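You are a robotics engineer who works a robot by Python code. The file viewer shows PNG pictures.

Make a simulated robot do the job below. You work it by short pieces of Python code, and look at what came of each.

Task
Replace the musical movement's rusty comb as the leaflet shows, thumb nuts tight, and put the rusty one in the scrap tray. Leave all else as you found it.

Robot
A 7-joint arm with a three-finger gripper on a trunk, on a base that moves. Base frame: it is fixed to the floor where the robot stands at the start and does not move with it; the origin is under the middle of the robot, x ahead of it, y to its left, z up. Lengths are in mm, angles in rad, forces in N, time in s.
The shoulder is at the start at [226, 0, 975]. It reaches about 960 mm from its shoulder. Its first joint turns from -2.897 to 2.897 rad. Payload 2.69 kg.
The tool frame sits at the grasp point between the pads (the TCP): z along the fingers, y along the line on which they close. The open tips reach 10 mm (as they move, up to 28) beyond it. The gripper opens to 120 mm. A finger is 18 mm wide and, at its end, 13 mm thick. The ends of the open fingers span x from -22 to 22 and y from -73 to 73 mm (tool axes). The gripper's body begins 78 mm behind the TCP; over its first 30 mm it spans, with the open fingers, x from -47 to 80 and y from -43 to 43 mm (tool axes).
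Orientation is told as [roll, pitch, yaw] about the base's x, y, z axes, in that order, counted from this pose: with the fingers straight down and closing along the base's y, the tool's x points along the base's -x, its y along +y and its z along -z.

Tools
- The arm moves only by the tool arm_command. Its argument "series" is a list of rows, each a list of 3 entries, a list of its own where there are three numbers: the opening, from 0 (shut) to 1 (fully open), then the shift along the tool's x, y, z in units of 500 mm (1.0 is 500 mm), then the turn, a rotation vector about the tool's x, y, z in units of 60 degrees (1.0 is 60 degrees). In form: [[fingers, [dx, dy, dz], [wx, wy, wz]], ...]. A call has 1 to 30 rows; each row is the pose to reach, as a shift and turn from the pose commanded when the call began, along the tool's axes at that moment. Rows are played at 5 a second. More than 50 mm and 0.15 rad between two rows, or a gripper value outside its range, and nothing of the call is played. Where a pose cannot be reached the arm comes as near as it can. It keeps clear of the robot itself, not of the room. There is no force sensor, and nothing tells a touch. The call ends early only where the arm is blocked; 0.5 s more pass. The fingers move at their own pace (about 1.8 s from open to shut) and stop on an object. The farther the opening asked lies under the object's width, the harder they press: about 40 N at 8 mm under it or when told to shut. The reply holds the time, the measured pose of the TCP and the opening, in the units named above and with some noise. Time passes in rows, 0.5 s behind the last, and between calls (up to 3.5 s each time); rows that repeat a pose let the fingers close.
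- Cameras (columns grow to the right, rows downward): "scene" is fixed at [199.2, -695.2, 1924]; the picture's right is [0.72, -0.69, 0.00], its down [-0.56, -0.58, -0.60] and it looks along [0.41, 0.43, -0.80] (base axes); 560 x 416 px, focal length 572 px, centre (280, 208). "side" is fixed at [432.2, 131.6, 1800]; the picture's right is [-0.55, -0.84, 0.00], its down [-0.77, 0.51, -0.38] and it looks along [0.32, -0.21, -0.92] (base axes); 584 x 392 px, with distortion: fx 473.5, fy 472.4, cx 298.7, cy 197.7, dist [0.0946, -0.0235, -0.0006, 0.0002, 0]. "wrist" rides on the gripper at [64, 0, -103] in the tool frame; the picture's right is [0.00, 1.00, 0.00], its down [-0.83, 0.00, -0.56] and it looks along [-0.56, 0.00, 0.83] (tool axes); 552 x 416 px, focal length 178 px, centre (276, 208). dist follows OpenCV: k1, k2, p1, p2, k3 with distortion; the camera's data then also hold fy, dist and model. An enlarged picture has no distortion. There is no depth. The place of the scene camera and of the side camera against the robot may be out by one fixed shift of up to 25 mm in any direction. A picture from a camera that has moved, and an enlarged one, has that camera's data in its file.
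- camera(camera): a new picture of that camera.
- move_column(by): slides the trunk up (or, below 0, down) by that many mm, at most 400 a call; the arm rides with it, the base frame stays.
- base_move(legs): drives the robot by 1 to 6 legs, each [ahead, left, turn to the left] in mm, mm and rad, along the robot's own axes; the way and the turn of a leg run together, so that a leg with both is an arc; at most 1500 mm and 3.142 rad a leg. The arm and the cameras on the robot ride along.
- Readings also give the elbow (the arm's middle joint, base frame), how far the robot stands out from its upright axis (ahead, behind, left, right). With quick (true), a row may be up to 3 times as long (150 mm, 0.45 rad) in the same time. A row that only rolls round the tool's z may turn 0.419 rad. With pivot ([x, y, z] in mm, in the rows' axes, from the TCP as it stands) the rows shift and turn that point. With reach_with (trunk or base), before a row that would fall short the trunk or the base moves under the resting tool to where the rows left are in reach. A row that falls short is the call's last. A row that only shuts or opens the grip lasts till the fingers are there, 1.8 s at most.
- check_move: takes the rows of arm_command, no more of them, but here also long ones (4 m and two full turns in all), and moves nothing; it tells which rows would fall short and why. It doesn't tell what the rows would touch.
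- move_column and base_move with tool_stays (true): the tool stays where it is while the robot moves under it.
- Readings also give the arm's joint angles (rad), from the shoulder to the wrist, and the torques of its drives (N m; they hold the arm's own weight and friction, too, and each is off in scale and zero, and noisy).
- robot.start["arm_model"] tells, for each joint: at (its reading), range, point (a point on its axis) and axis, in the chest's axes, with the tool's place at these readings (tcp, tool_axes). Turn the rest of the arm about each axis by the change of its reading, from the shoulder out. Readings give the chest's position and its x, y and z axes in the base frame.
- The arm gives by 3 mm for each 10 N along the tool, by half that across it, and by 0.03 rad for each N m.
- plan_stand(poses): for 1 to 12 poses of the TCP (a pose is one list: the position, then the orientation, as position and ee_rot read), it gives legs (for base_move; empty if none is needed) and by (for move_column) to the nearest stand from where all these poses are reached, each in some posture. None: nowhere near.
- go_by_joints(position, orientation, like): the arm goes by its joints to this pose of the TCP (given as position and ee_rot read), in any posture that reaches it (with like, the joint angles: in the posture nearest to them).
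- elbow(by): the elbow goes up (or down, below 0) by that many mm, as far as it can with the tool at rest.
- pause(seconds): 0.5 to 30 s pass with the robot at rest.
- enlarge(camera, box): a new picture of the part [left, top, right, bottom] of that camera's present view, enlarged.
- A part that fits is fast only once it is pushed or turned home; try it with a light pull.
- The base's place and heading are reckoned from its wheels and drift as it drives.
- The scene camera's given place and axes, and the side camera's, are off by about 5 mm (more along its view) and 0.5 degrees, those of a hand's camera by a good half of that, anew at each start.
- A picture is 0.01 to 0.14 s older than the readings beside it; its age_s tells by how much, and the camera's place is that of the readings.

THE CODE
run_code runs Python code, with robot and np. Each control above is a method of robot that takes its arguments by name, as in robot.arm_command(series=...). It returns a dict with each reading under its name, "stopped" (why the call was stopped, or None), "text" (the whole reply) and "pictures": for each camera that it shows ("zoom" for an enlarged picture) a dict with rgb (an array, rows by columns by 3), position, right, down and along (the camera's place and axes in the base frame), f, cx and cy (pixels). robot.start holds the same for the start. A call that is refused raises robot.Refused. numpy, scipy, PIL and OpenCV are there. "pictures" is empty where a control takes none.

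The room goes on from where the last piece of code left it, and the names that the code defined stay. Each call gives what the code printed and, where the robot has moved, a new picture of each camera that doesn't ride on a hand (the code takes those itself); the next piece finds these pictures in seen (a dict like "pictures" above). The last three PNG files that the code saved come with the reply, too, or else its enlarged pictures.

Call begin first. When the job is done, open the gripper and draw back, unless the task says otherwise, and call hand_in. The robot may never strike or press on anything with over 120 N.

Request:
begin()

```text
The code runs in /workdir/runs/start0.
time_s: 0.0
position: [424.9, -246.4, 1032.9]
ee_rot: [0.0, -0.001, 0.0]
finger_gap: 119.8
joint angles: [-0.435, 2.14, 0.979, 2.063, 0.787, 1.731, 1.271]
joint torques: [0.17, 10.49, -6.69, -5.89, -0.05, 0.02, 0.07]
elbow: [503.5, 95.2, 1186.9]
trunk travel left (down, up): [-552.0, 61.0]
robot x, y, heading: [-0.6, 2.2, -0.0]
stands out: [579.0, 306.0, 306.0, 328.0]
chest position: [125.2, -0.1, 974.7]
chest axes: [[1.0, 0.0, 0.0], [0.0, 1.0, 0.0], [0.0, 0.0, 1.0]]
at 0 s; pictures: scene, side
```

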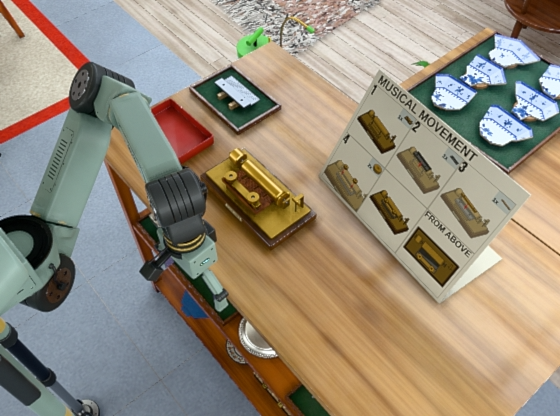

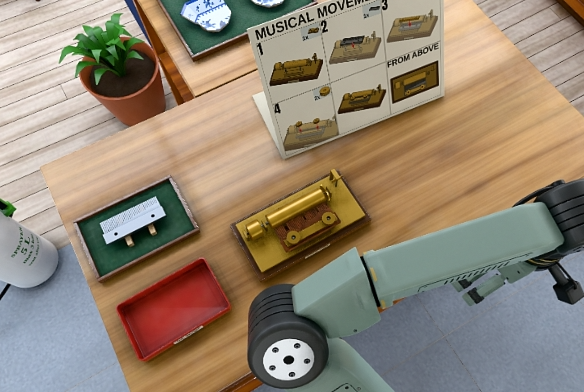

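```python
import pprint
print({k:v for k,v in robot.start.items() if k not in('pictures','text')})
from PIL import Image
def sv(p,name):
    Image.fromarray(np.asarray(p['rgb']).astype(np.uint8)).save(name)
r=robot.enlarge(camera='side',box=[240,0,460,165]); sv(r['pictures']['zoom'],'a.png')
r=robot.enlarge(camera='scene',box=[310,60,540,310]); sv(r['pictures']['zoom'],'b.png')
r=robot.enlarge(camera='side',box=[225,155,385,285]); sv(r['pictures']['zoom'],'c.png')
print({k:v for k,v in r['pictures']['zoom'].items() if k!='rgb'}, r['pictures']['zoom']['rgb'].shape)
```

```text
{'stopped': None, 'time_s': 0.0, 'position': [424.9, -246.4, 1032.9], 'ee_rot': [0.0, -0.001, 0.0], 'finger_gap': 119.8, 'joint angles': [-0.435, 2.14, 0.979, 2.063, 0.787, 1.731, 1.271], 'joint torques': [0.17, 10.49, -6.69, -5.89, -0.05, 0.02, 0.07], 'elbow': [503.5, 95.2, 1186.9], 'trunk travel left (down, up)': [-552.0, 61.0], 'robot x, y, heading': [-0.6, 2.2, -0.0], 'stands out': [579.0, 306.0, 306.0, 328.0], 'chest position': [125.2, -0.1, 974.7], 'chest axes': [[1.0, 0.0, 0.0], [0.0, 1.0, 0.0], [0.0, 0.0, 1.0]], 'arm_model': {'at': [-0.43546, 2.1389, 0.97913, 2.0628, 0.78749, 1.73154, 1.27043], 'range': [[-2.86234, 2.86234], [-1.15192, 2.16421], [-2.56563, 2.56563], [0.03491, 2.56563], [-2.86234, 2.86234], [-2.00713, 2.00713], [-3.00197, 3.00197]], 'point': [[100.0, 0.0, 100.0], [100.0, 0.0, 0.0], [182.5, 38.4, 58.1], [377.9, 97.0, 210.3], [369.3, -15.2, 253.3], [297.7, -246.0, 292.5], [297.7, -246.0, 222.5]], 'axis': [[0.0, 0.0, -1.0], [0.4218, -0.9067, 0.0], [0.7643, 0.3555, 0.538], [0.6402, -0.3174, -0.6996], [-0.2924, -0.9428, 0.1602], [0.9551, -0.2963, -0.0003], [-0.0003, 0.0, -1.0]], 'slides': [False, False, False, False, False, False, False], 'tcp': [297.6, -246.0, 57.1], 'tool_axes':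 [[-1.0, 0.0004, 0.0003], [0.0004, 1.0, 0.0], [-0.0003, 0.0, -1.0]]}}
{'position': array([ 432.2,  131.6, 1800. ]), 'right': array([-0.5501, -0.8351,  0.    ]), 'down': array([-0.7711,  0.5079, -0.384 ]), 'along': array([ 0.3207, -0.2112, -0.9233]), 'f': 1426.0, 'cx': 273.0, 'cy': 128.7, 'age_s': 0.117} (391, 584, 3)
at 0 s; pictures: a.png, b.png, c.png
```

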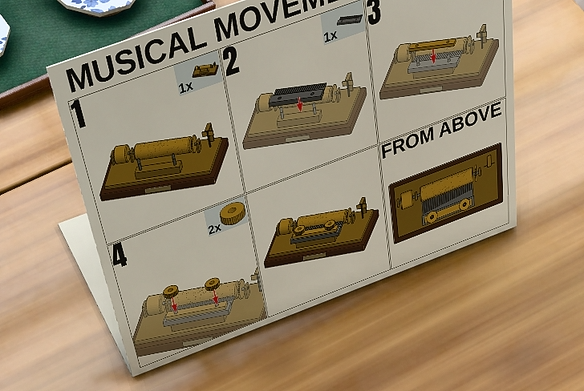

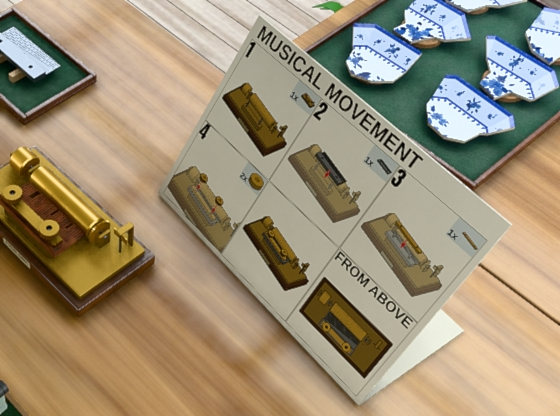

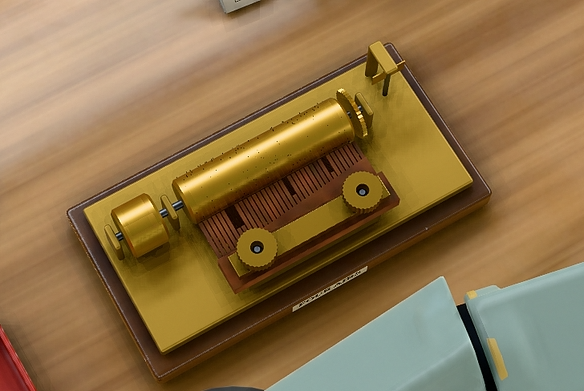

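```python
def Z(cam,box,name=None):
    r=robot.enlarge(camera=cam,box=box); p=r['pictures']['zoom']
    if name: sv(p,name)
    return p
def tile(ps,name,cols=2):
    ims=[np.asarray(p['rgb']) if isinstance(p,dict) else p for p in ps]
    h=max(i.shape[0] for i in ims); w=max(i.shape[1] for i in ims)
    rows=(len(ims)+cols-1)//cols
    out=np.zeros((h*rows,w*cols,3),np.uint8)
    for k,i in enumerate(ims):
        out[(k//cols)*h:(k//cols)*h+i.shape[0],(k%cols)*w:(k%cols)*w+i.shape[1]]=i
    Image.fromarray(out).save(name)
ps=[Z('side',b) for b in ([255,25,345,95],[315,5,400,70],[375,0,455,55],[270,85,355,155])]
tile(ps,'a.png')
ps=[Z('side',b) for b in ([325,70,405,125],[380,45,455,110],[70,175,205,280],[110,255,240,365])]
tile(ps,'b.png')
ps=[Z('scene',b) for b in ([395,125,475,200],[435,165,515,245],[400,220,470,295],[190,65,290,140])]
tile(ps,'c.png')
```

```text
at 0 s; pictures: a.png, b.png, c.png
```

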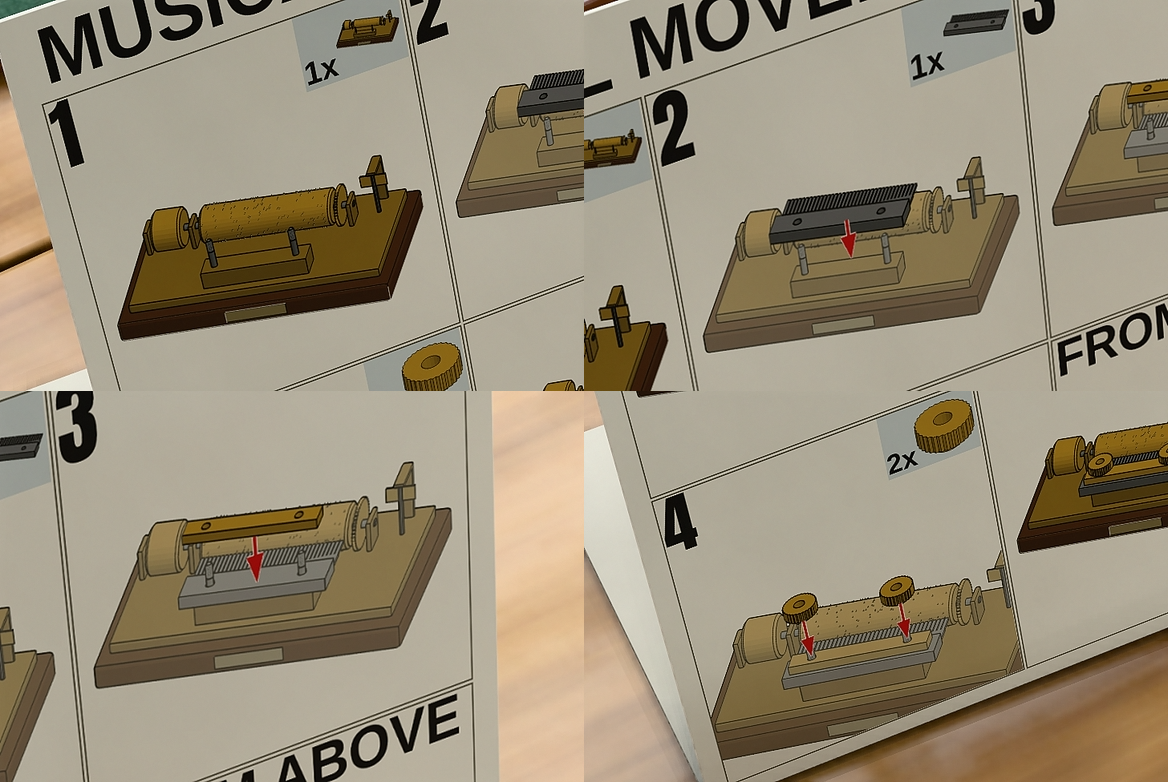

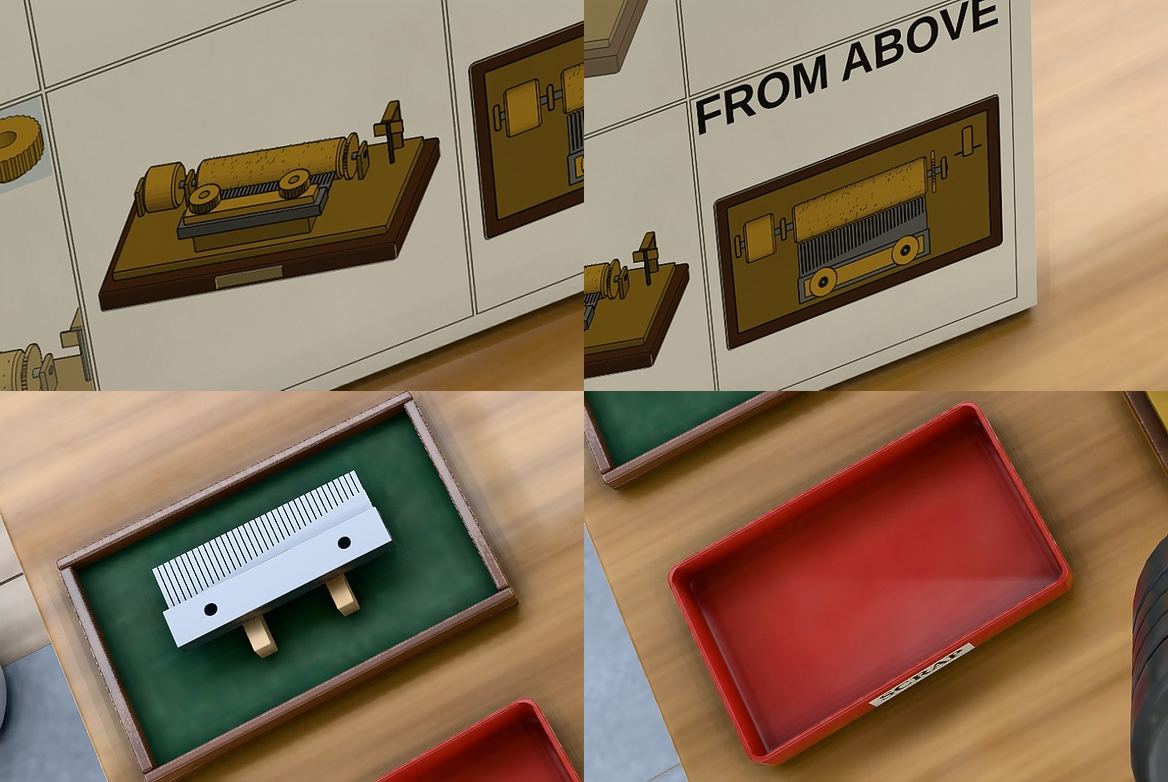

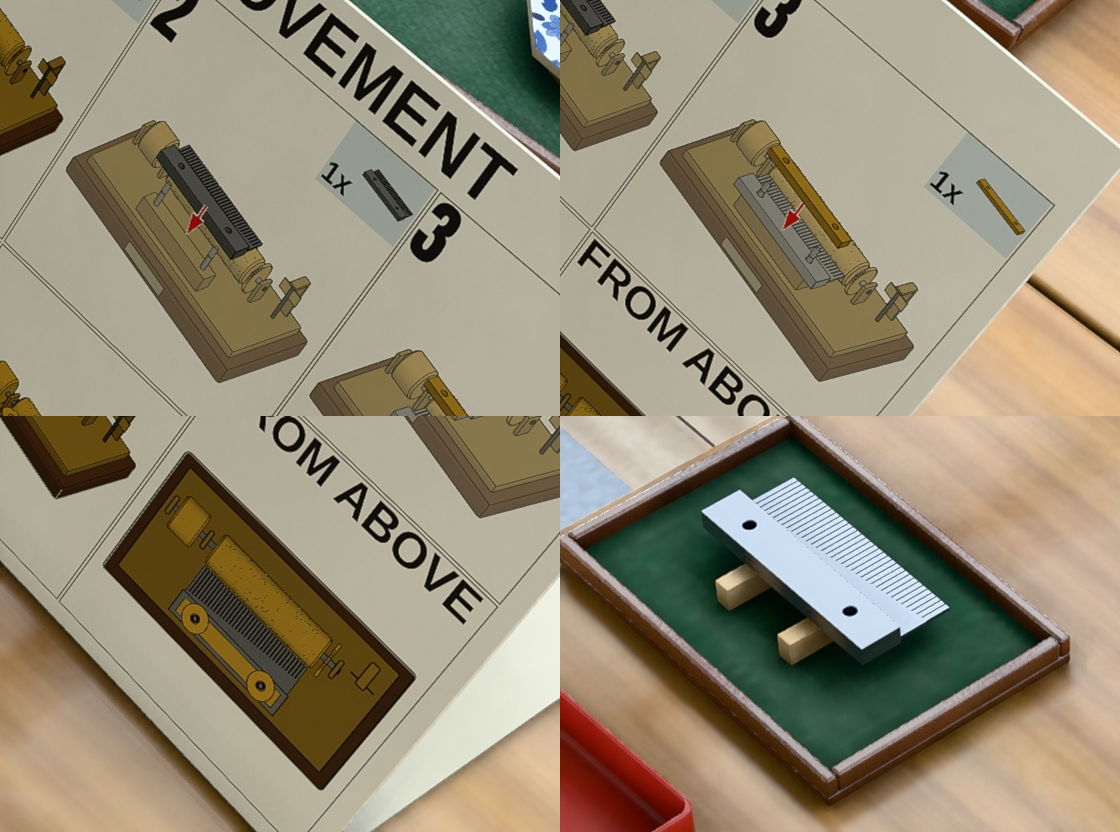

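```python
def ray(p,u,v):
    d=np.array(p['along'])+np.array(p['right'])*(u-p['cx'])/p['f']+np.array(p['down'])*(v-p['cy'])/p.get('fy',p['f'])
    return np.array(p['position'],float),d/np.linalg.norm(d)
def tri(*rs):
    A=np.zeros((3,3));b=np.zeros(3)
    for o,d in rs:
        M=np.eye(3)-np.outer(d,d);A+=M;b+=M@o
    x=np.linalg.solve(A,b)
    return x,[float(np.linalg.norm(np.cross(x-o,d))) for o,d in rs]
def onz(p,u,v,z):
    o,d=ray(p,u,v); return o+d*(z-o[2])/d[2]
def proj(p,X):
    q=np.array(X,float)-np.array(p['position'])
    z=q@np.array(p['along'])
    return np.array([p['cx']+p['f']*(q@np.array(p['right']))/z,p['cy']+p.get('fy',p['f'])*(q@np.array(p['down']))/z])
np.set_printoptions(precision=2,suppress=True,linewidth=160)
S1=Z('side',[255,185,355,265],'a.png'); C1=Z('scene',[205,145,305,225],'b.png')
W=robot.camera(camera='wrist')['pictures']['wrist']; sv(W,'c.png')
print({k:v for k,v in W.items() if k!='rgb'})
```

```text
{'position': array([ 359.5, -245.1, 1135. ]), 'right': array([-0.,  1.,  0.]), 'down': array([0.83, 0.  , 0.56]), 'along': array([ 0.56,  0.  , -0.83]), 'f': 177.6, 'cx': 276.0, 'cy': 208.0, 'age_s': 0.127}
at 0 s; pictures: a.png, b.png, c.png
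```

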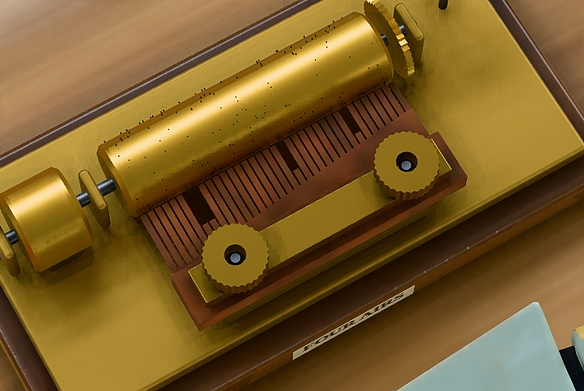

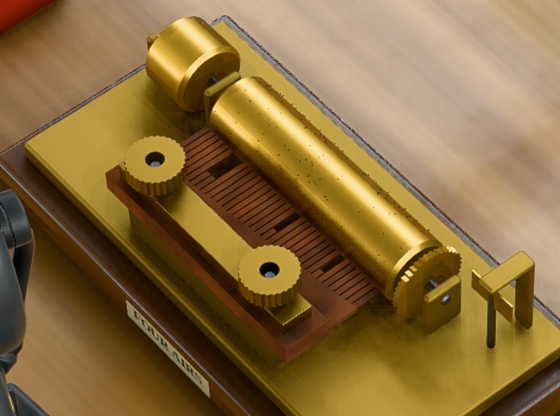

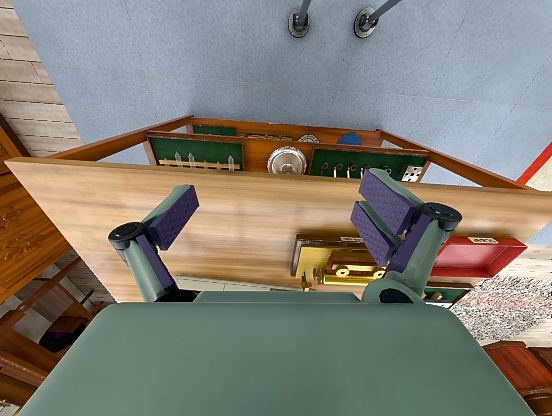

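```python
pairs={'nutL':((234.5,254),(155,159)),'nutR':((407,161),(269.5,269)),
'combFL_top':((198.5,327),(106.5,174)),'combFR_top':((467,180),(284,347)),
}
for k,(a,b) in pairs.items(): print(k,*tri(ray(S1,*a),ray(C1,*b)))
S2=Z('side',[70,175,205,280]); C2=Z('scene',[190,65,290,140])
for k,(a,b) in {'hL':((210.5,609.5-391),(749-560,524.5-416)),'hR':((344,542.5-391),(850-560,610.5-416)),'FL':((177,645-391),(702-560,511-416)),'FR':((391,540-391),(859-560,651-416)),'TL':((152,568-391),(795-560,478-416)),'TR':((355,471-391),(949-560,607-416)),
 'trayFR':((517,592-391),(832-560,790-416))}.items(): print(k,*tri(ray(S2,*a),ray(C2,*b)))
s0=robot.start['pictures']
S3=Z('side',[100,245,250,375],'a.png'); C3=Z('scene',[120,85,230,175],'b.png')
```

```text
nutL [684.48 -17.79 924.17] [10.912659140096427, 10.91265914009624]
nutR [679.25 -97.45 924.46] [11.145866807409712, 11.145866807409671]
combFL_top [674.08   6.9  900.58] [11.835766441406147, 11.835766441405879]
combFR_top [ 665.52 -119.31  902.48] [11.970646217218452, 11.970646217218418]
hL [904.24 271.2  873.84] [11.92602662443862, 11.926026624438522]
hR [899.64 191.88 873.19] [12.04395420618913, 12.043954206188927]
FL [895.17 295.41 873.31] [11.268401952819945, 11.268401952820106]
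FR [886.11 169.39 871.98] [11.185161223895674, 11.185161223895463]
TL [949.6  289.81 864.33] [11.937217099728153, 11.937217099727723]
TR [940.54 167.31 864.7 ] [12.672360365110242, 12.672360365110078]
trayFR [827.79 124.89 853.49] [11.402647041029102, 11.402647041029093]
at 0 s; pictures: a.png, b.png
```

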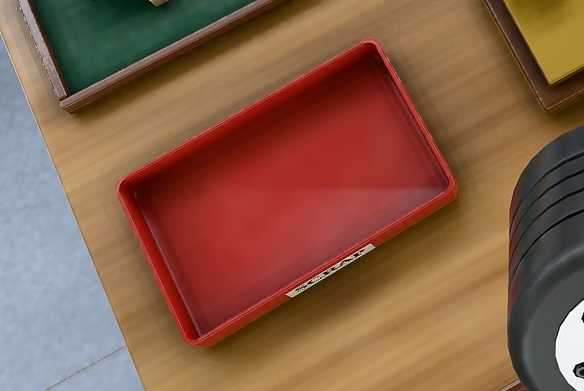

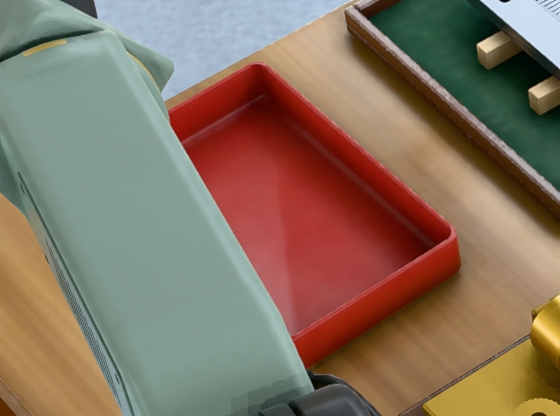

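```python
from scipy.spatial.transform import Rotation as Rot
R0=np.diag([-1.,1,-1])
def RR(roll=0,pitch=0,yaw=0): return Rot.from_euler('xyz',[roll,pitch,yaw]).as_matrix()@R0
def EU(R): return Rot.from_matrix(R@R0.T).as_euler('xyz')
st={'p':np.array([424.9,-246.4,1032.9]),'R':RR(0,0,0),'g':1.0,'last':robot.start}
def show(r):
    print('t',r['time_s'],'pos',r['position'],'rot',r['ee_rot'],'gap',r['finger_gap'],'stop',r['stopped'],'| cmd',st['p'],np.round(EU(st['R']),3))
    print('   q',r['joint angles'],'tau',r['joint torques'],'elbow',r['elbow'])
def rows_for(wps,step=40,astep=0.13):
    # wps: list of (p,R,g[,n])
    p0,Rb=st['p'],st['R']; p,R,g=p0,Rb,st['g']; rows=[];poses=[]
    for w in wps:
        p1=p if w[0] is None else np.array(w[0],float); R1=R if w[1] is None else w[1]; g1=g if w[2] is None else w[2]
        rv=Rot.from_matrix(R.T@R1).as_rotvec()
        n=max(1,int(np.ceil(np.linalg.norm(p1-p)/step)),int(np.ceil(np.linalg.norm(rv)/astep)))
        if len(w)>3: n=max(n,w[3])
        for i in range(1,n+1):
            pi=p+(p1-p)*i/n; Ri=R@Rot.from_rotvec(rv*i/n).as_matrix()
            poses.append((pi,Ri,g1))
        p,R,g=p1,R1,g1
    return poses
def mkrows(poses):
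    p0,Rb=st['p'],st['R']; rows=[]; prev=np.zeros(3)
    for pi,Ri,g in poses:
        rv=Rot.from_matrix(Rb.T@Ri).as_rotvec()
        a=np.linalg.norm(rv)
        if a>1e-6:
            alt=rv*(1-2*np.pi/a)
            if np.linalg.norm(alt-prev)<np.linalg.norm(rv-prev): rv=alt
        prev=rv
        rows.append([float(g),[float(x) for x in Rb.T@(pi-p0)/500],[float(x) for x in rv/(np.pi/3)]])
    return rows
def play(poses,quiet=False,**kw):
    r=None
    for k in range(0,len(poses),30):
        ch=poses[k:k+30]
        r=robot.arm_command(series=mkrows(ch),**kw)
        st['p'],st['R'],st['g']=ch[-1]; st['last']=r
        if r['stopped']:
            print('STOPPED',r['text']); st['p']=np.array(r['position'],float); st['R']=RR(*r['ee_rot']); break
    if not quiet: show(r)
    return r
def go(p=None,R=None,g=None,step=40,astep=0.13,n=1,quiet=False):
    return play(rows_for([(p,R,g,n)],step,astep),quiet)
def chk(wps):
    r=robot.check_move(series=mkrows([(np.array(p,float),R,1.0) for p,R in wps])); print(r['text']); return r
chk([([600,-60,1060],RR())])
chk([([680,-60,1060],RR()),([680,-60,920],RR())])
chk([([900,230,1060],RR()),([900,230,870],RR())])
```

```text
every row is in reach
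every row is in reach
would fall short: row 1, 2 (row 1: joint 6, 7 at its end (1 is at the shoulder); short by 97.0 mm and 0.0 rad; another posture of the arm reaches the last pose; with reach_with the robot looks for a place from which the rows are in reach)
at 0 s; pictures: scene, side
```

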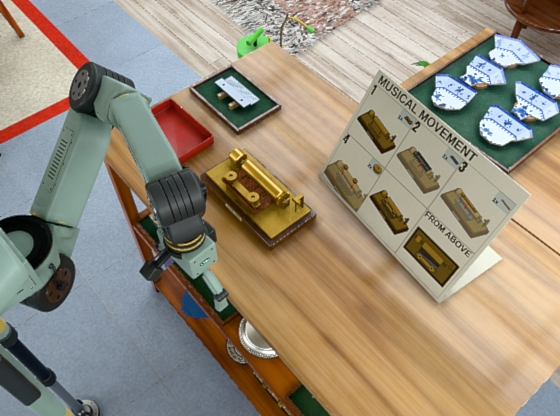

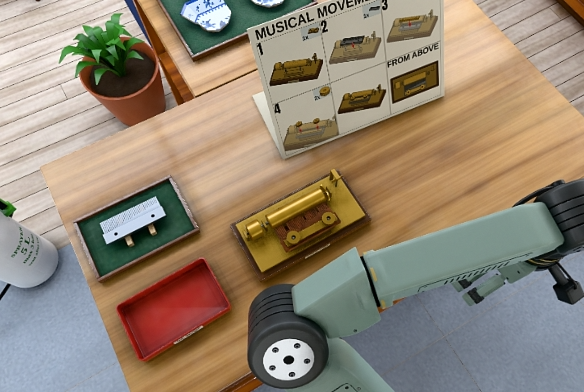

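```python
go([660,-60,1040],RR())
def WC(name=None):
    r=robot.camera(camera='wrist'); p=r['pictures']['wrist']; p['tcp']=np.array(r['position']); p['rot']=np.array(r['ee_rot'])
    if name: sv(p,name)
    return p
W=WC('a.png')
print({k:v for k,v in W.items() if k!='rgb'})
```

```text
t 2.1 pos [657.8, -59.8, 1039.9] rot [-0.002, 0.006, -0.001] gap 119.8 stop None | cmd [ 660.  -60. 1040.] [0. 0. 0.]
   q [-0.806, 1.955, 1.096, 1.693, 1.091, 1.955, 2.066] tau [-0.19, 16.47, -8.53, -3.18, 0.07, -0.03, 0.03] elbow [477.9, 213.9, 1124.4]
Traceback (most recent call last):
  File "code6", line 7, in <module>
    W=WC('a.png')
  File "code6", line 4, in WC
    r=robot.camera(camera='wrist'); p=r['pictures']['wrist']; p['tcp']=np.array(r['position']); p['rot']=np.array(r['ee_rot'])
                                                                                ~^^^^^^^^^^^^
KeyError: 'position'
at 2 s; pictures: scene, side
```

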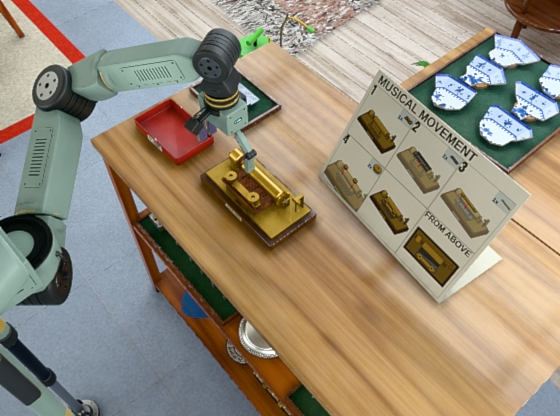

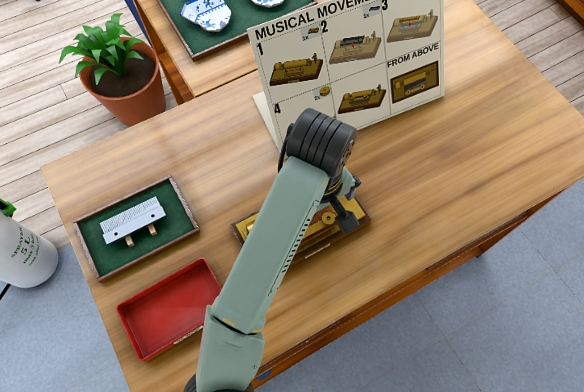

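```python
def WC(name=None):
    r=robot.camera(camera='wrist'); p=r['pictures']['wrist']
    if name: sv(p,name)
    return p
r=robot.camera(camera='wrist'); print(r.keys(), r['text'])
W=WC('a.png')
print({k:v for k,v in W.items() if k!='rgb'})
for i in range(4):
    p=WC(); print(list(p['position']),list(p['right']),list(p['along']))
p=Z('wrist',[216,110,336,200],'b.png');print({k:v for k,v in p.items() if k!='rgb'})
for i in range(3):
    r=robot.pause(seconds=0.5); show(r)
print(r['text'])
```

```text
dict_keys(['stopped', 'text', 'taken', 'pictures']) taken
{'position': array([ 594.8,  -58. , 1142.2]), 'right': array([-0.,  1., -0.]), 'down': array([0.83, 0.  , 0.55]), 'along': array([ 0.55,  0.  , -0.83]), 'f': 177.6, 'cx': 276.0, 'cy': 208.0, 'age_s': 0.126}
[np.float64(594.8), np.float64(-58.0), np.float64(1142.2)] [np.float64(-0.0032), np.float64(1.0), np.float64(-0.0019)] [np.float64(0.5531), np.float64(0.0001), np.float64(-0.8332)]
[np.float64(594.8), np.float64(-58.0), np.float64(1142.2)] [np.float64(-0.0032), np.float64(1.0), np.float64(-0.0019)] [np.float64(0.5531), np.float64(0.0001), np.float64(-0.8332)]
[np.float64(594.8), np.float64(-58.0), np.float64(1142.2)] [np.float64(-0.0032), np.float64(1.0), np.float64(-0.0019)] [np.float64(0.5531), np.float64(0.0001), np.float64(-0.8332)]
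[np.float64(594.8), np.float64(-58.0), np.float64(1142.2)] [np.float64(-0.0032), np.float64(1.0), np.float64(-0.0019)] [np.float64(0.5531), np.float64(0.0001), np.float64(-0.8332)]
{'position': array([ 594.8,  -58. , 1142.2]), 'right': array([-0.,  1., -0.]), 'down': array([0.83, 0.  , 0.55]), 'along': array([ 0.55,  0.  , -0.83]), 'f': 816.8, 'cx': 276.0, 'cy': 451.8, 'age_s': 0.126}
t 2.6 pos [657.5, -60.3, 1040.0] rot [0.0, 0.0, 0.0] gap 119.8 stop None | cmd [ 660.  -60. 1040.] [0. 0. 0.]
   q [-0.806, 1.957, 1.096, 1.696, 1.093, 1.953, 2.063] tau [0.28, 16.42, -8.39, -3.09, 0.01, 0.01, 0.03] elbow [476.6, 214.1, 1124.8]
t 3.1 pos [657.2, -60.3, 1040.1] rot [0.0, 0.0, 0.0] gap 119.8 stop None | cmd [ 660.  -60. 1040.] [0. 0. 0.]
   q [-0.806, 1.957, 1.096, 1.696, 1.093, 1.953, 2.063] tau [0.22, 15.95, -8.23, -3.39, -0.01, 0.05, 0.07] elbow [476.3, 213.7, 1123.9]
t 3.6 pos [657.1, -60.3, 1040.1] rot [0.0, 0.0, 0.0] gap 119.8 stop None | cmd [ 660.  -60. 1040.] [0. 0. 0.]
   q [-0.806, 1.957, 1.096, 1.696, 1.093, 1.953, 2.063] tau [0.19, 15.87, -8.32, -3.41, 0.01, 0.05, 0.06] elbow [476.3, 213.7, 1123.9]
time_s: 3.6
position: [657.1, -60.3, 1040.1]
ee_rot: [0.0, 0.0, 0.0]
finger_gap: 119.8
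joint angles: [-0.806, 1.957, 1.096, 1.696, 1.093, 1.953, 2.063]
joint torques: [0.19, 15.87, -8.32, -3.41, 0.01, 0.05, 0.06]
elbow: [476.3, 213.7, 1123.9]
trunk travel left (down, up): [-552.0, 61.0]
robot x, y, heading: [-0.6, 2.2, -0.0]
stands out: [707.0, 306.0, 306.0, 306.0]
chest position: [125.2, -0.1, 974.7]
chest axes: [[1.0, 0.0, 0.0], [0.0, 1.0, 0.0], [0.0, 0.0, 1.0]]
at 4 s; pictures: scene, side, a.png, b.png
```

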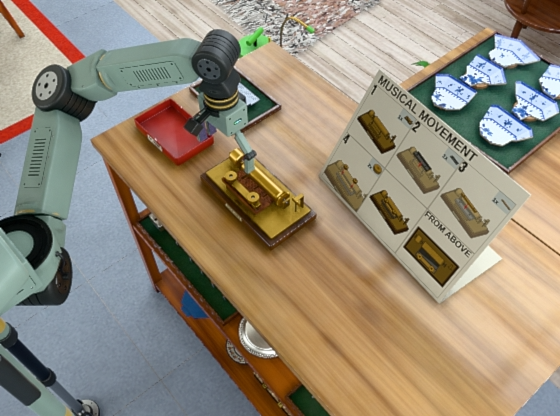

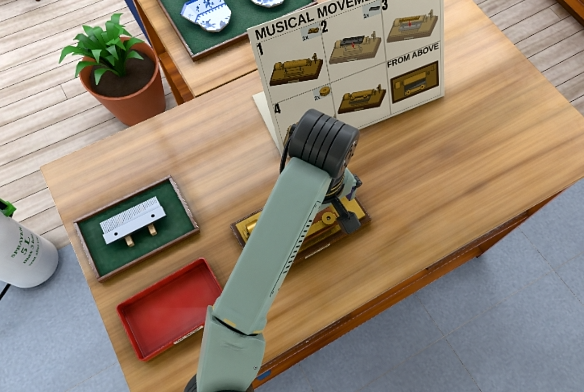

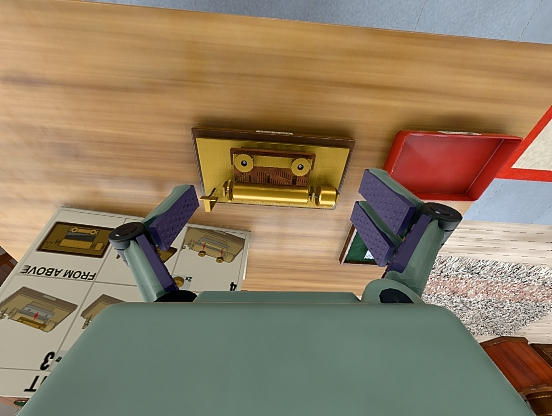

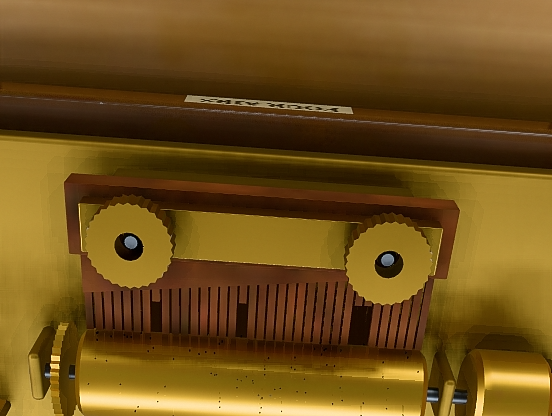

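```python
import cv2
st['p']=np.array([657.3,-60.3,1040.05])
def zoomat(W,X,half=46,name=None,cam='wrist'):
    u,v=proj(W,X); H,Wd=W['rgb'].shape[:2]
    hv=half*H/Wd
    u=min(max(u,half),Wd-half); v=min(max(v,hv),H-hv)
    return Z(cam,[int(round(u-half)),int(round(v-hv)),int(round(u+half)),int(round(v+hv))],name)
views=[]
def settle(t=0.5):
    r=robot.pause(seconds=t); st['last']=r; return r
def snap(targets,half=46):
    r=settle(); W=WC()
    v={'W':W,'cmdp':st['p'].copy(),'cmdR':st['R'].copy(),'p':np.array(r['position']),'R':RR(*r['ee_rot']),'q':r['joint angles'],'gap':r['finger_gap'],'z':[zoomat(W,X,half) for X in targets]}
    views.append(v); return v
nL=np.array([684.,-18,924]); nR=np.array([679.,-97,924])
print(onz(p,389,262,924),onz(p,129,246,924))
nL=onz(p,389,262,924); nR=onz(p,129,246,924)
v=snap([nL,nR])
go([740,-60,1040]); v2=snap([nL,nR])
print(tri(ray(v['z'][0],276,208),ray(v2['z'][0],276,208)))
tile(v['z']+v2['z'],'a.png'); sv(v2['W'],'b.png')
```

```text
[676.24 -26.8  924.  ] [671.95 -98.59 924.  ]
t 5.2 pos [742.8, -59.5, 1039.6] rot [-0.002, 0.006, 0.0] gap 119.8 stop None | cmd [ 740.  -60. 1040.] [0. 0. 0.]
   q [-0.642, 1.958, 1.211, 1.382, 1.222, 1.974, 2.258] tau [-0.35, 19.38, -8.57, -2.28, 0.1, -0.02, 0.03] elbow [509.2, 172.0, 1122.3]
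(array([675.98, -26.84, 924.77]), [0.2229268396192671, 0.2229268396192638])
at 6 s; pictures: scene, side, a.png, b.png
```

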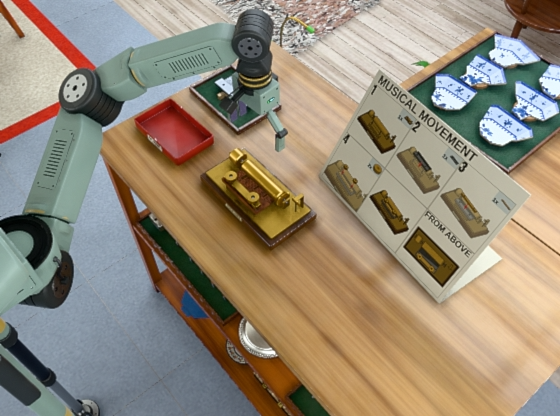

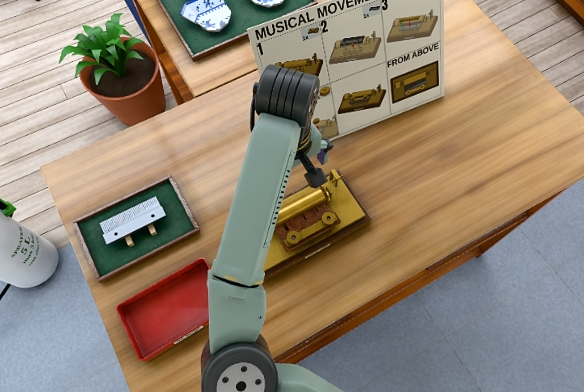

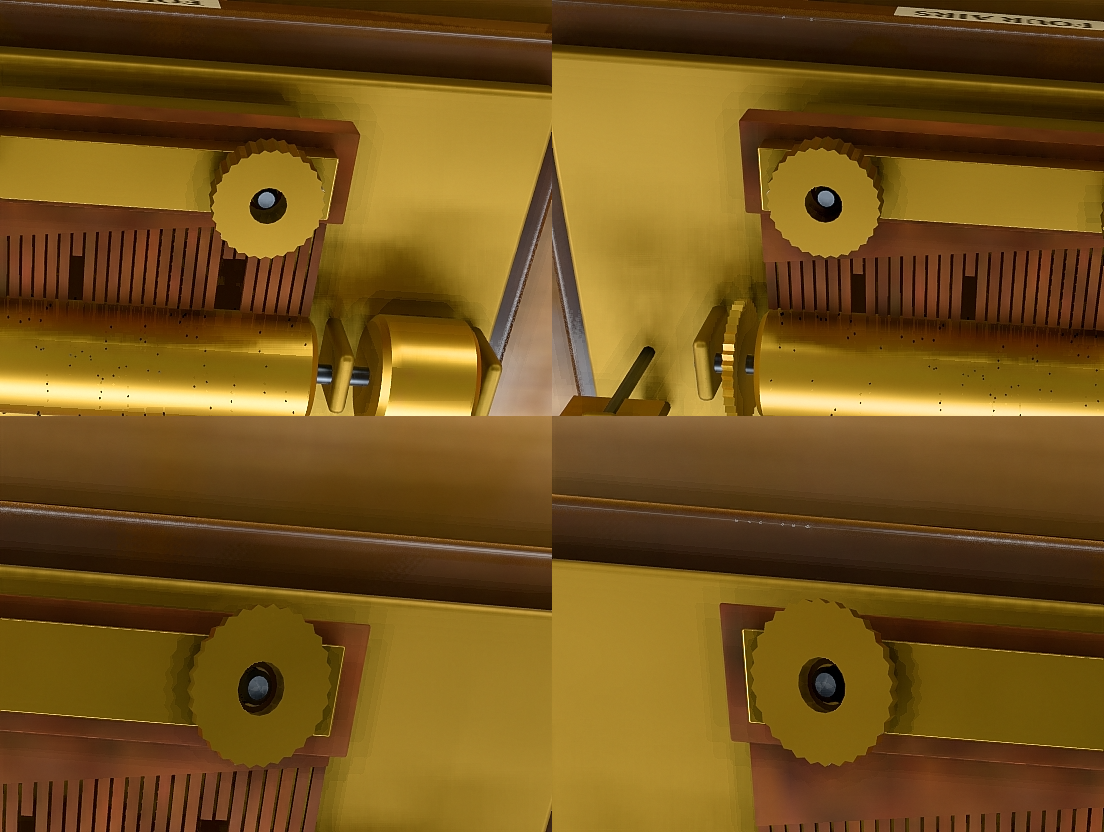

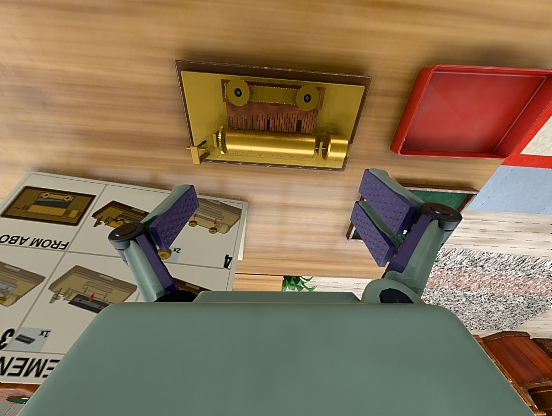

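```python
def hole(p,guess=None,rad=70,dbg=None):
    im=np.asarray(p['rgb']).astype(np.float32)
    s=cv2.GaussianBlur(im[...,0]*0.5+im[...,1]*0.5-im[...,2]*1.0,(0,0),0.8)
    if guess is None: guess=(im.shape[1]/2,im.shape[0]/2)
    # stud = grey/dark => low s
    yy,xx=np.mgrid[:im.shape[0],:im.shape[1]]
    m=(xx-guess[0])**2+(yy-guess[1])**2<rad**2
    g=cv2.GaussianBlur(s,(0,0),7); g[~m]=1e9
    y0,x0=np.unravel_index(np.argmin(g),g.shape)
    ring=((xx-x0)**2+(yy-y0)**2<45**2)
    top=np.percentile(s[ring],70)
    b=(s<top*0.72).astype(np.uint8)
    n,lab=cv2.connectedComponents(b); k=(lab==lab[y0,x0]).astype(np.uint8)
    cs,_=cv2.findContours(k,cv2.RETR_EXTERNAL,cv2.CHAIN_APPROX_NONE); c=max(cs,key=len)
    e=cv2.fitEllipse(c)
    if dbg is not None:
        d=np.ascontiguousarray(np.asarray(p['rgb']).astype(np.uint8)).copy(); cv2.ellipse(d,e,(255,0,0),1)
        x,y=int(e[0][0]),int(e[0][1]); d=np.pad(d,((90,90),(90,90),(0,0)))[y:y+180,x:x+180]; dbg.append(d)
    return np.array(e[0])+0.5,e[1]
for P_,y in [([700,-60,1000],0),([660,-60,1000],0),([690,-60,1000],0.7),([680,-60,1000],1.57),([670,-60,1000],2.4),([660,-60,1000],3.14),([680,-60,1000],1.57),([690,-60,1000],-0.6)]:
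    r=robot.check_move(series=mkrows([(np.array(P_,float),RR(0,0,y),1.0)]))
    print(P_,y,r['text'])
```

```text
[700, -60, 1000] 0 every row is in reach
[660, -60, 1000] 0 every row is in reach
[690, -60, 1000] 0.7 every row is in reach
[680, -60, 1000] 1.57 every row is in reach
[670, -60, 1000] 2.4 every row is in reach
[660, -60, 1000] 3.14 every row is in reach
[680, -60, 1000] 1.57 every row is in reach
[690, -60, 1000] -0.6 every row is in reach
at 6 s; pictures: scene, side
```

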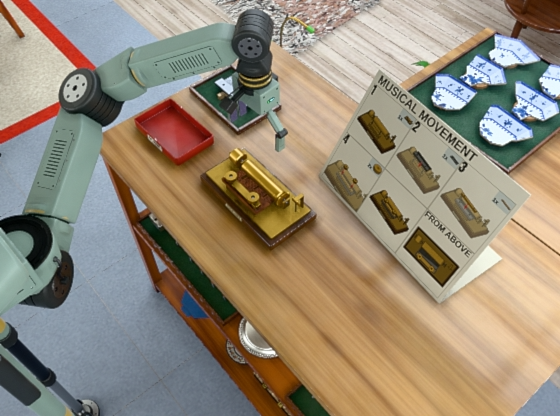

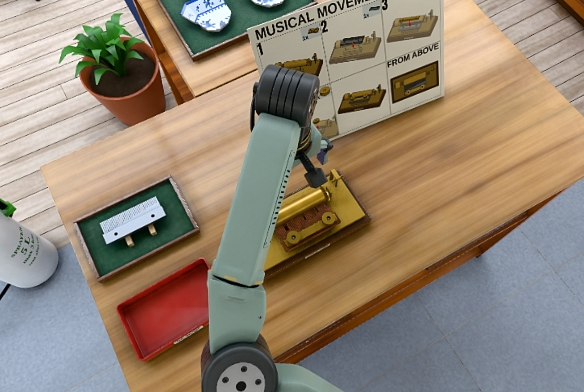

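```python
for P_,y in [([700,-60,1000],0),([650,-60,1000],0),([690,-60,1000],0.7),([680,-60,1000],1.57),([670,-60,1000],2.4),([660,-60,1000],3.14),([680,-20,1020],1.57),([690,-60,1000],-0.6)]:
    go(P_,RR(0,0,y),quiet=True); settle(1.0); v=snap([nL,nR]); print(P_,y,v['p'],EU(v['R']).round(3),v['q'])
dbg=[]
for v in views:
    v['h']=[hole(z,dbg=dbg) for z in v['z']]
tile(dbg,'a.png',cols=6)
tile([v['W'] for v in views[2:8]],'b.png',cols=3)
```

```text
[700, -60, 1000] 0 [701.5 -59.3 999.8] [0. 0. 0.] [-0.75, 1.897, 1.189, 1.63, 1.201, 1.911, 2.135]
[650, -60, 1000] 0 [ 652.2  -58.8 1000.2] [0. 0. 0.] [-0.838, 1.901, 1.133, 1.801, 1.127, 1.892, 2.032]
[690, -60, 1000] 0.7 [692.1 -58.7 999.4] [-0.   0.   0.7] [-0.808, 1.99, 1.257, 1.669, 1.11, 1.813, 1.459]
[680, -60, 1000] 1.57 [681.6 -59.2 999.8] [-0.    0.    1.57] [-0.84, 2.025, 1.265, 1.705, 1.073, 1.78, 0.581]
[670, -60, 1000] 2.4 [671.3 -59.3 999.1] [0.  0.  2.4] [-0.866, 2.044, 1.265, 1.74, 1.044, 1.758, -0.257]
[660, -60, 1000] 3.14 [660.8 -59.3 999.2] [0.   0.   3.14] [-0.892, 2.053, 1.25, 1.775, 1.028, 1.749, -1.011]
[680, -20, 1020] 1.57 [ 682.4  -19.  1019.6] [ 0.   -0.    1.57] [-0.869, 1.923, 1.143, 1.676, 1.148, 1.932, 0.613]
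[690, -60, 1000] -0.6 [692.  -59.1 999.1] [ 0.   0.  -0.6] [-0.773, 1.904, 1.185, 1.669, 1.183, 1.902, 2.717]
at 33 s; pictures: scene, side, a.png, b.png
```

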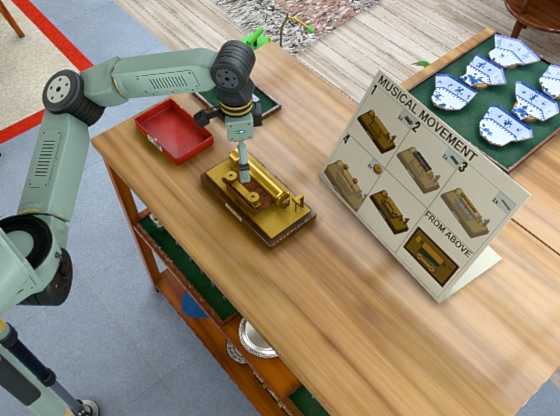

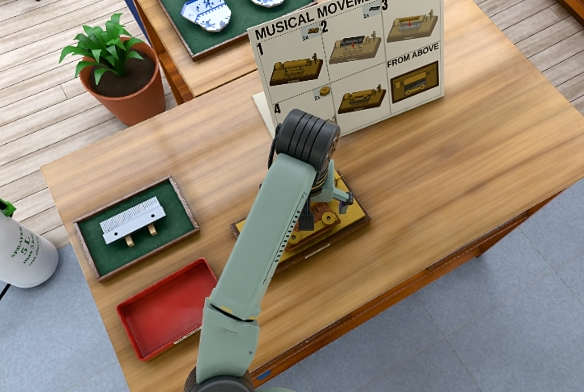

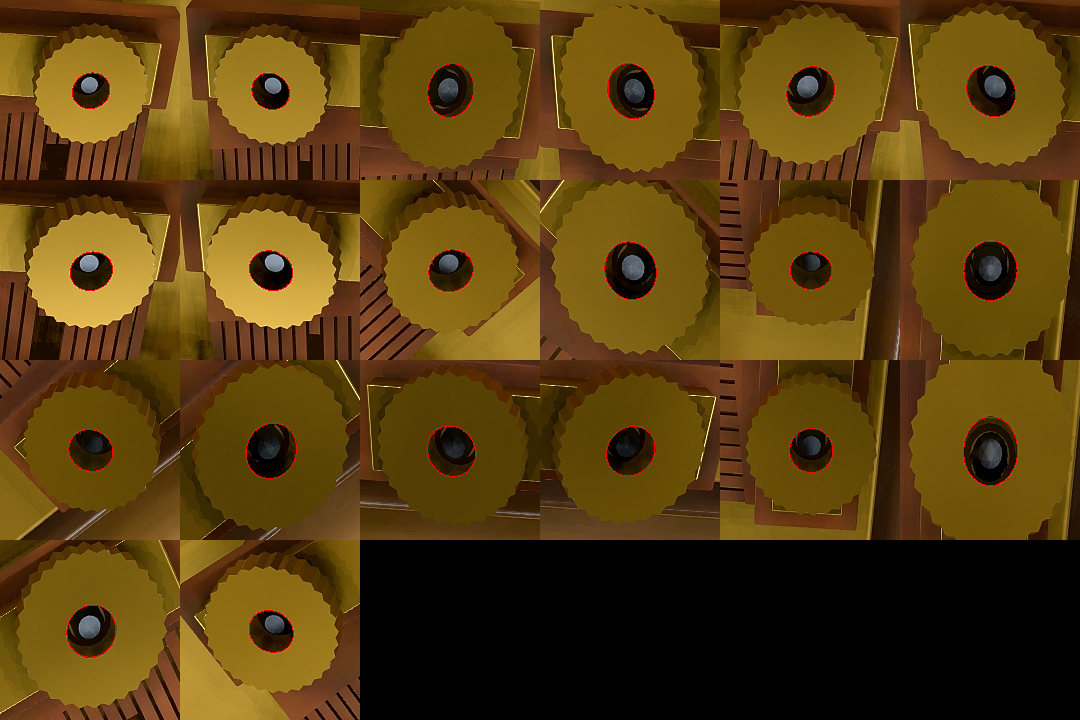

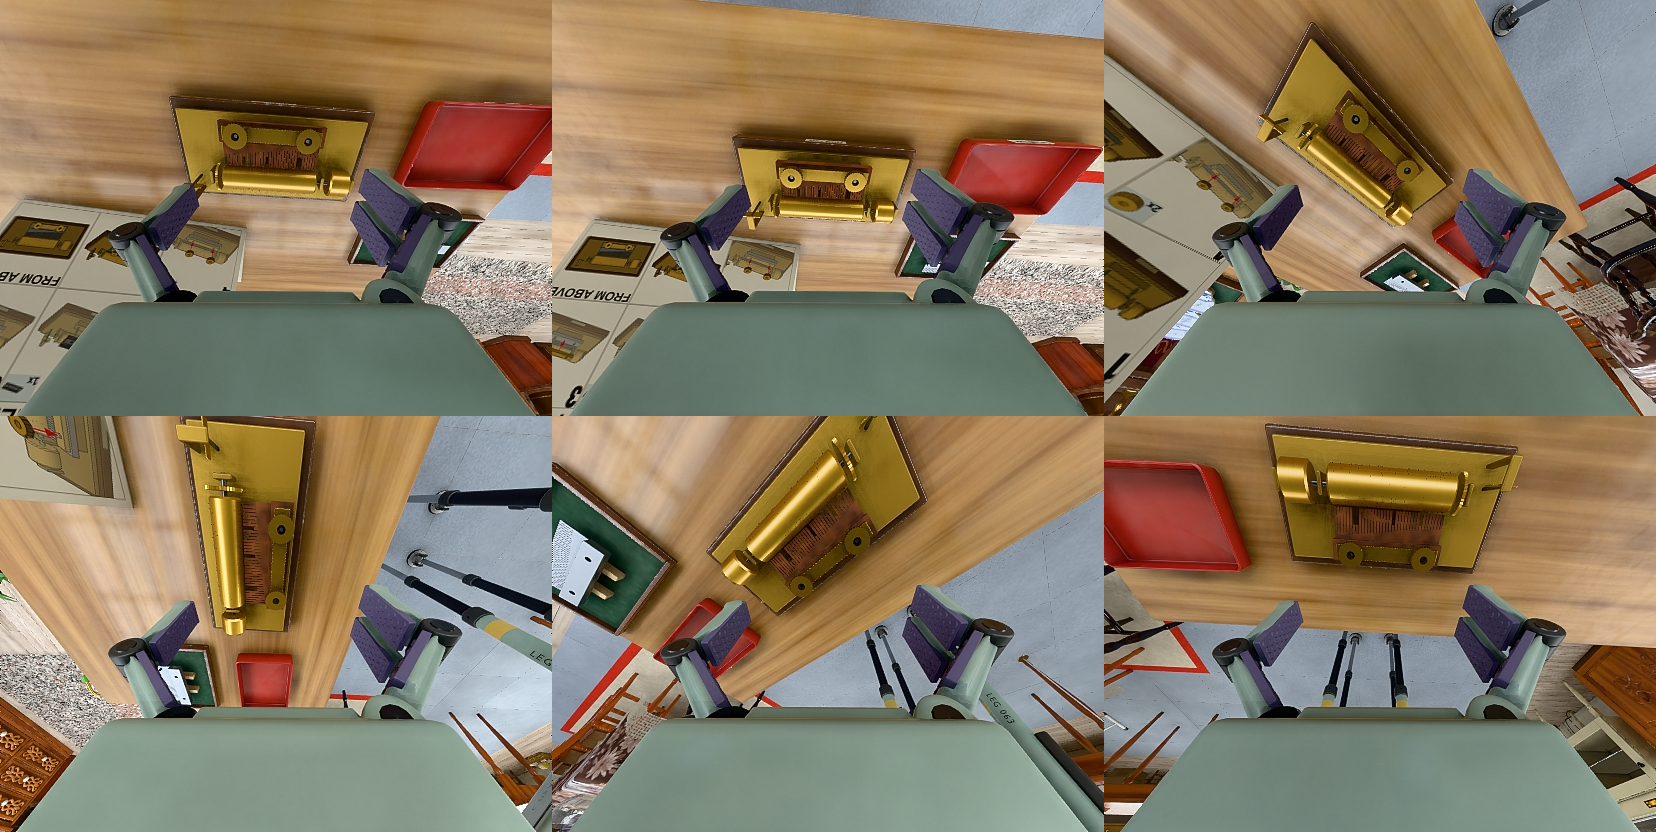

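```python
tl=[([680,-60,1010],RR(0,0.35,0)),([690,-60,1010],RR(0,-0.3,0)),([690,-60,1010],RR(0.3,0,0)),([690,-60,1010],RR(-0.3,0,0))]
for P_,R_ in tl:
    r=robot.check_move(series=mkrows([(np.array(P_,float),R_,1.0)])); print(r['text'])
from scipy.optimize import least_squares
def camtool(v):
    W=v['W']; Rc=np.array([W['right'],W['down'],W['along']]).T
    return v['R'].T@(W['position']-v['p']), v['R'].T@Rc
for v in views[:4]: print(*camtool(v))
Rc0=Rot.from_matrix(np.array([camtool(v)[1] for v in views])).mean().as_matrix(); c0=np.mean([camtool(v)[0] for v in views],0)
print(c0,Rc0.round(4).tolist())
def BA(kp,kR,vs):
    def res(x):
        c=c0+x[:3]; Rc=Rc0@Rot.from_rotvec(x[3:6]).as_matrix(); out=[]
        for v in vs:
            for j in range(2):
                X=x[6+3*j:9+3*j]; q=Rc.T@(v[kR].T@(X-v[kp])-c); z=v['z'][j]; h=v['h'][j][0]
                out+=list((q[:2]/q[2]-(h-[z['cx'],z['cy']])/z['f'])*q[2])
        return np.r_[out,x[:3]/3*0.3]
    s=least_squares(res,np.r_[np.zeros(6),nL,nR]); return s
for kp,kR in (('cmdp','cmdR'),('p','R'),('cmdp','R'),('p','cmdR')):
    s=BA(kp,kR,views[1:]); print(kp,kR,s.x[:3],s.x[3:6]*1000,s.x[6:],np.std(s.fun)); print(s.fun[:-3].reshape(-1,4).T)
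```

```text
every row is in reach
every row is in reach
every row is in reach
every row is in reach
[  64.3    0.4 -102.1] [[ 0.   -0.83 -0.56]
 [ 1.    0.    0.  ]
 [ 0.   -0.56  0.83]]
[  65.1    -1.56 -102.1 ] [[ 0.01 -0.83 -0.56]
 [ 1.    0.01  0.  ]
 [ 0.   -0.56  0.83]]
[  65.     -0.1  -102.14] [[ 0.   -0.83 -0.56]
 [ 1.    0.    0.  ]
 [-0.   -0.56  0.83]]
[  63.6     0.9  -102.84] [[ 0.   -0.83 -0.55]
 [ 1.    0.    0.  ]
 [-0.   -0.55  0.83]]
[  64.7    -0.48 -102.41] [[0.0045, -0.8312, -0.556], [1.0, 0.0039, 0.0023], [0.0002, -0.556, 0.8312]]
cmdp cmdR [2.2  0.92 0.  ] [  1.87  -4.15 -14.38] [ 680.78  -26.    898.6   676.59 -106.54  898.93] 0.4101699640539965
[[-0.43 -0.38  0.01 -0.36 -0.2   0.55 -0.42  0.66  0.73]
 [-0.17 -0.16  0.56  0.44 -0.1  -0.51  0.2   0.19 -0.57]
 [-0.44 -0.4  -0.06 -0.27 -0.33  0.52 -0.53  0.65  0.72]
 [-0.05 -0.14  0.55  0.37 -0.15 -0.48  0.31  0.31 -0.63]]
p R [0.17 2.5  0.4 ] [ 13.9  -13.93  -9.47] [ 682.97  -25.13  895.95  677.94 -105.95  896.72] 0.3594605266394924
[[-0.53 -0.48  0.02 -0.1   0.07  0.15 -0.59  1.1   0.42]
 [-0.3   0.45  0.27  0.11 -0.01 -0.32 -0.37  0.2  -0.24]
 [-0.37 -0.17 -0.02 -0.24 -0.11  0.21 -0.53  0.87  0.31]
 [-0.13  0.43  0.19 -0.09 -0.11 -0.33 -0.09  0.42 -0.1 ]]
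cmdp R [2.11 0.89 0.17] [  2.44  -3.07 -17.46] [ 680.81  -25.87  897.76  676.78 -106.62  898.22] 0.3734801728143556
[[-0.39 -0.32 -0.06 -0.06 -0.01  0.36 -0.51  0.64  0.65]
 [ 0.   -0.02  0.57  0.4  -0.21 -0.54  0.28 -0.04 -0.55]
 [-0.39 -0.29 -0.14 -0.07 -0.14  0.36 -0.68  0.48  0.6 ]
 [ 0.12 -0.08  0.5   0.42 -0.25 -0.43  0.42 -0.   -0.62]]
p cmdR [0.26 2.56 0.  ] [ 13.3  -15.22  -6.34] [ 682.94  -25.27  897.02  677.75 -105.87  897.67] 0.41999326411035304
[[-0.56 -0.55  0.09 -0.4  -0.12  0.34 -0.51  1.12  0.5 ]
 [-0.48  0.32  0.26  0.15  0.1  -0.29 -0.45  0.43 -0.26]
 [-0.42 -0.29  0.06 -0.44 -0.3   0.38 -0.38  1.05  0.43]
 [-0.3   0.37  0.24 -0.14 -0.01 -0.37 -0.2   0.73 -0.12]]
at 33 s; pictures: scene, side
```

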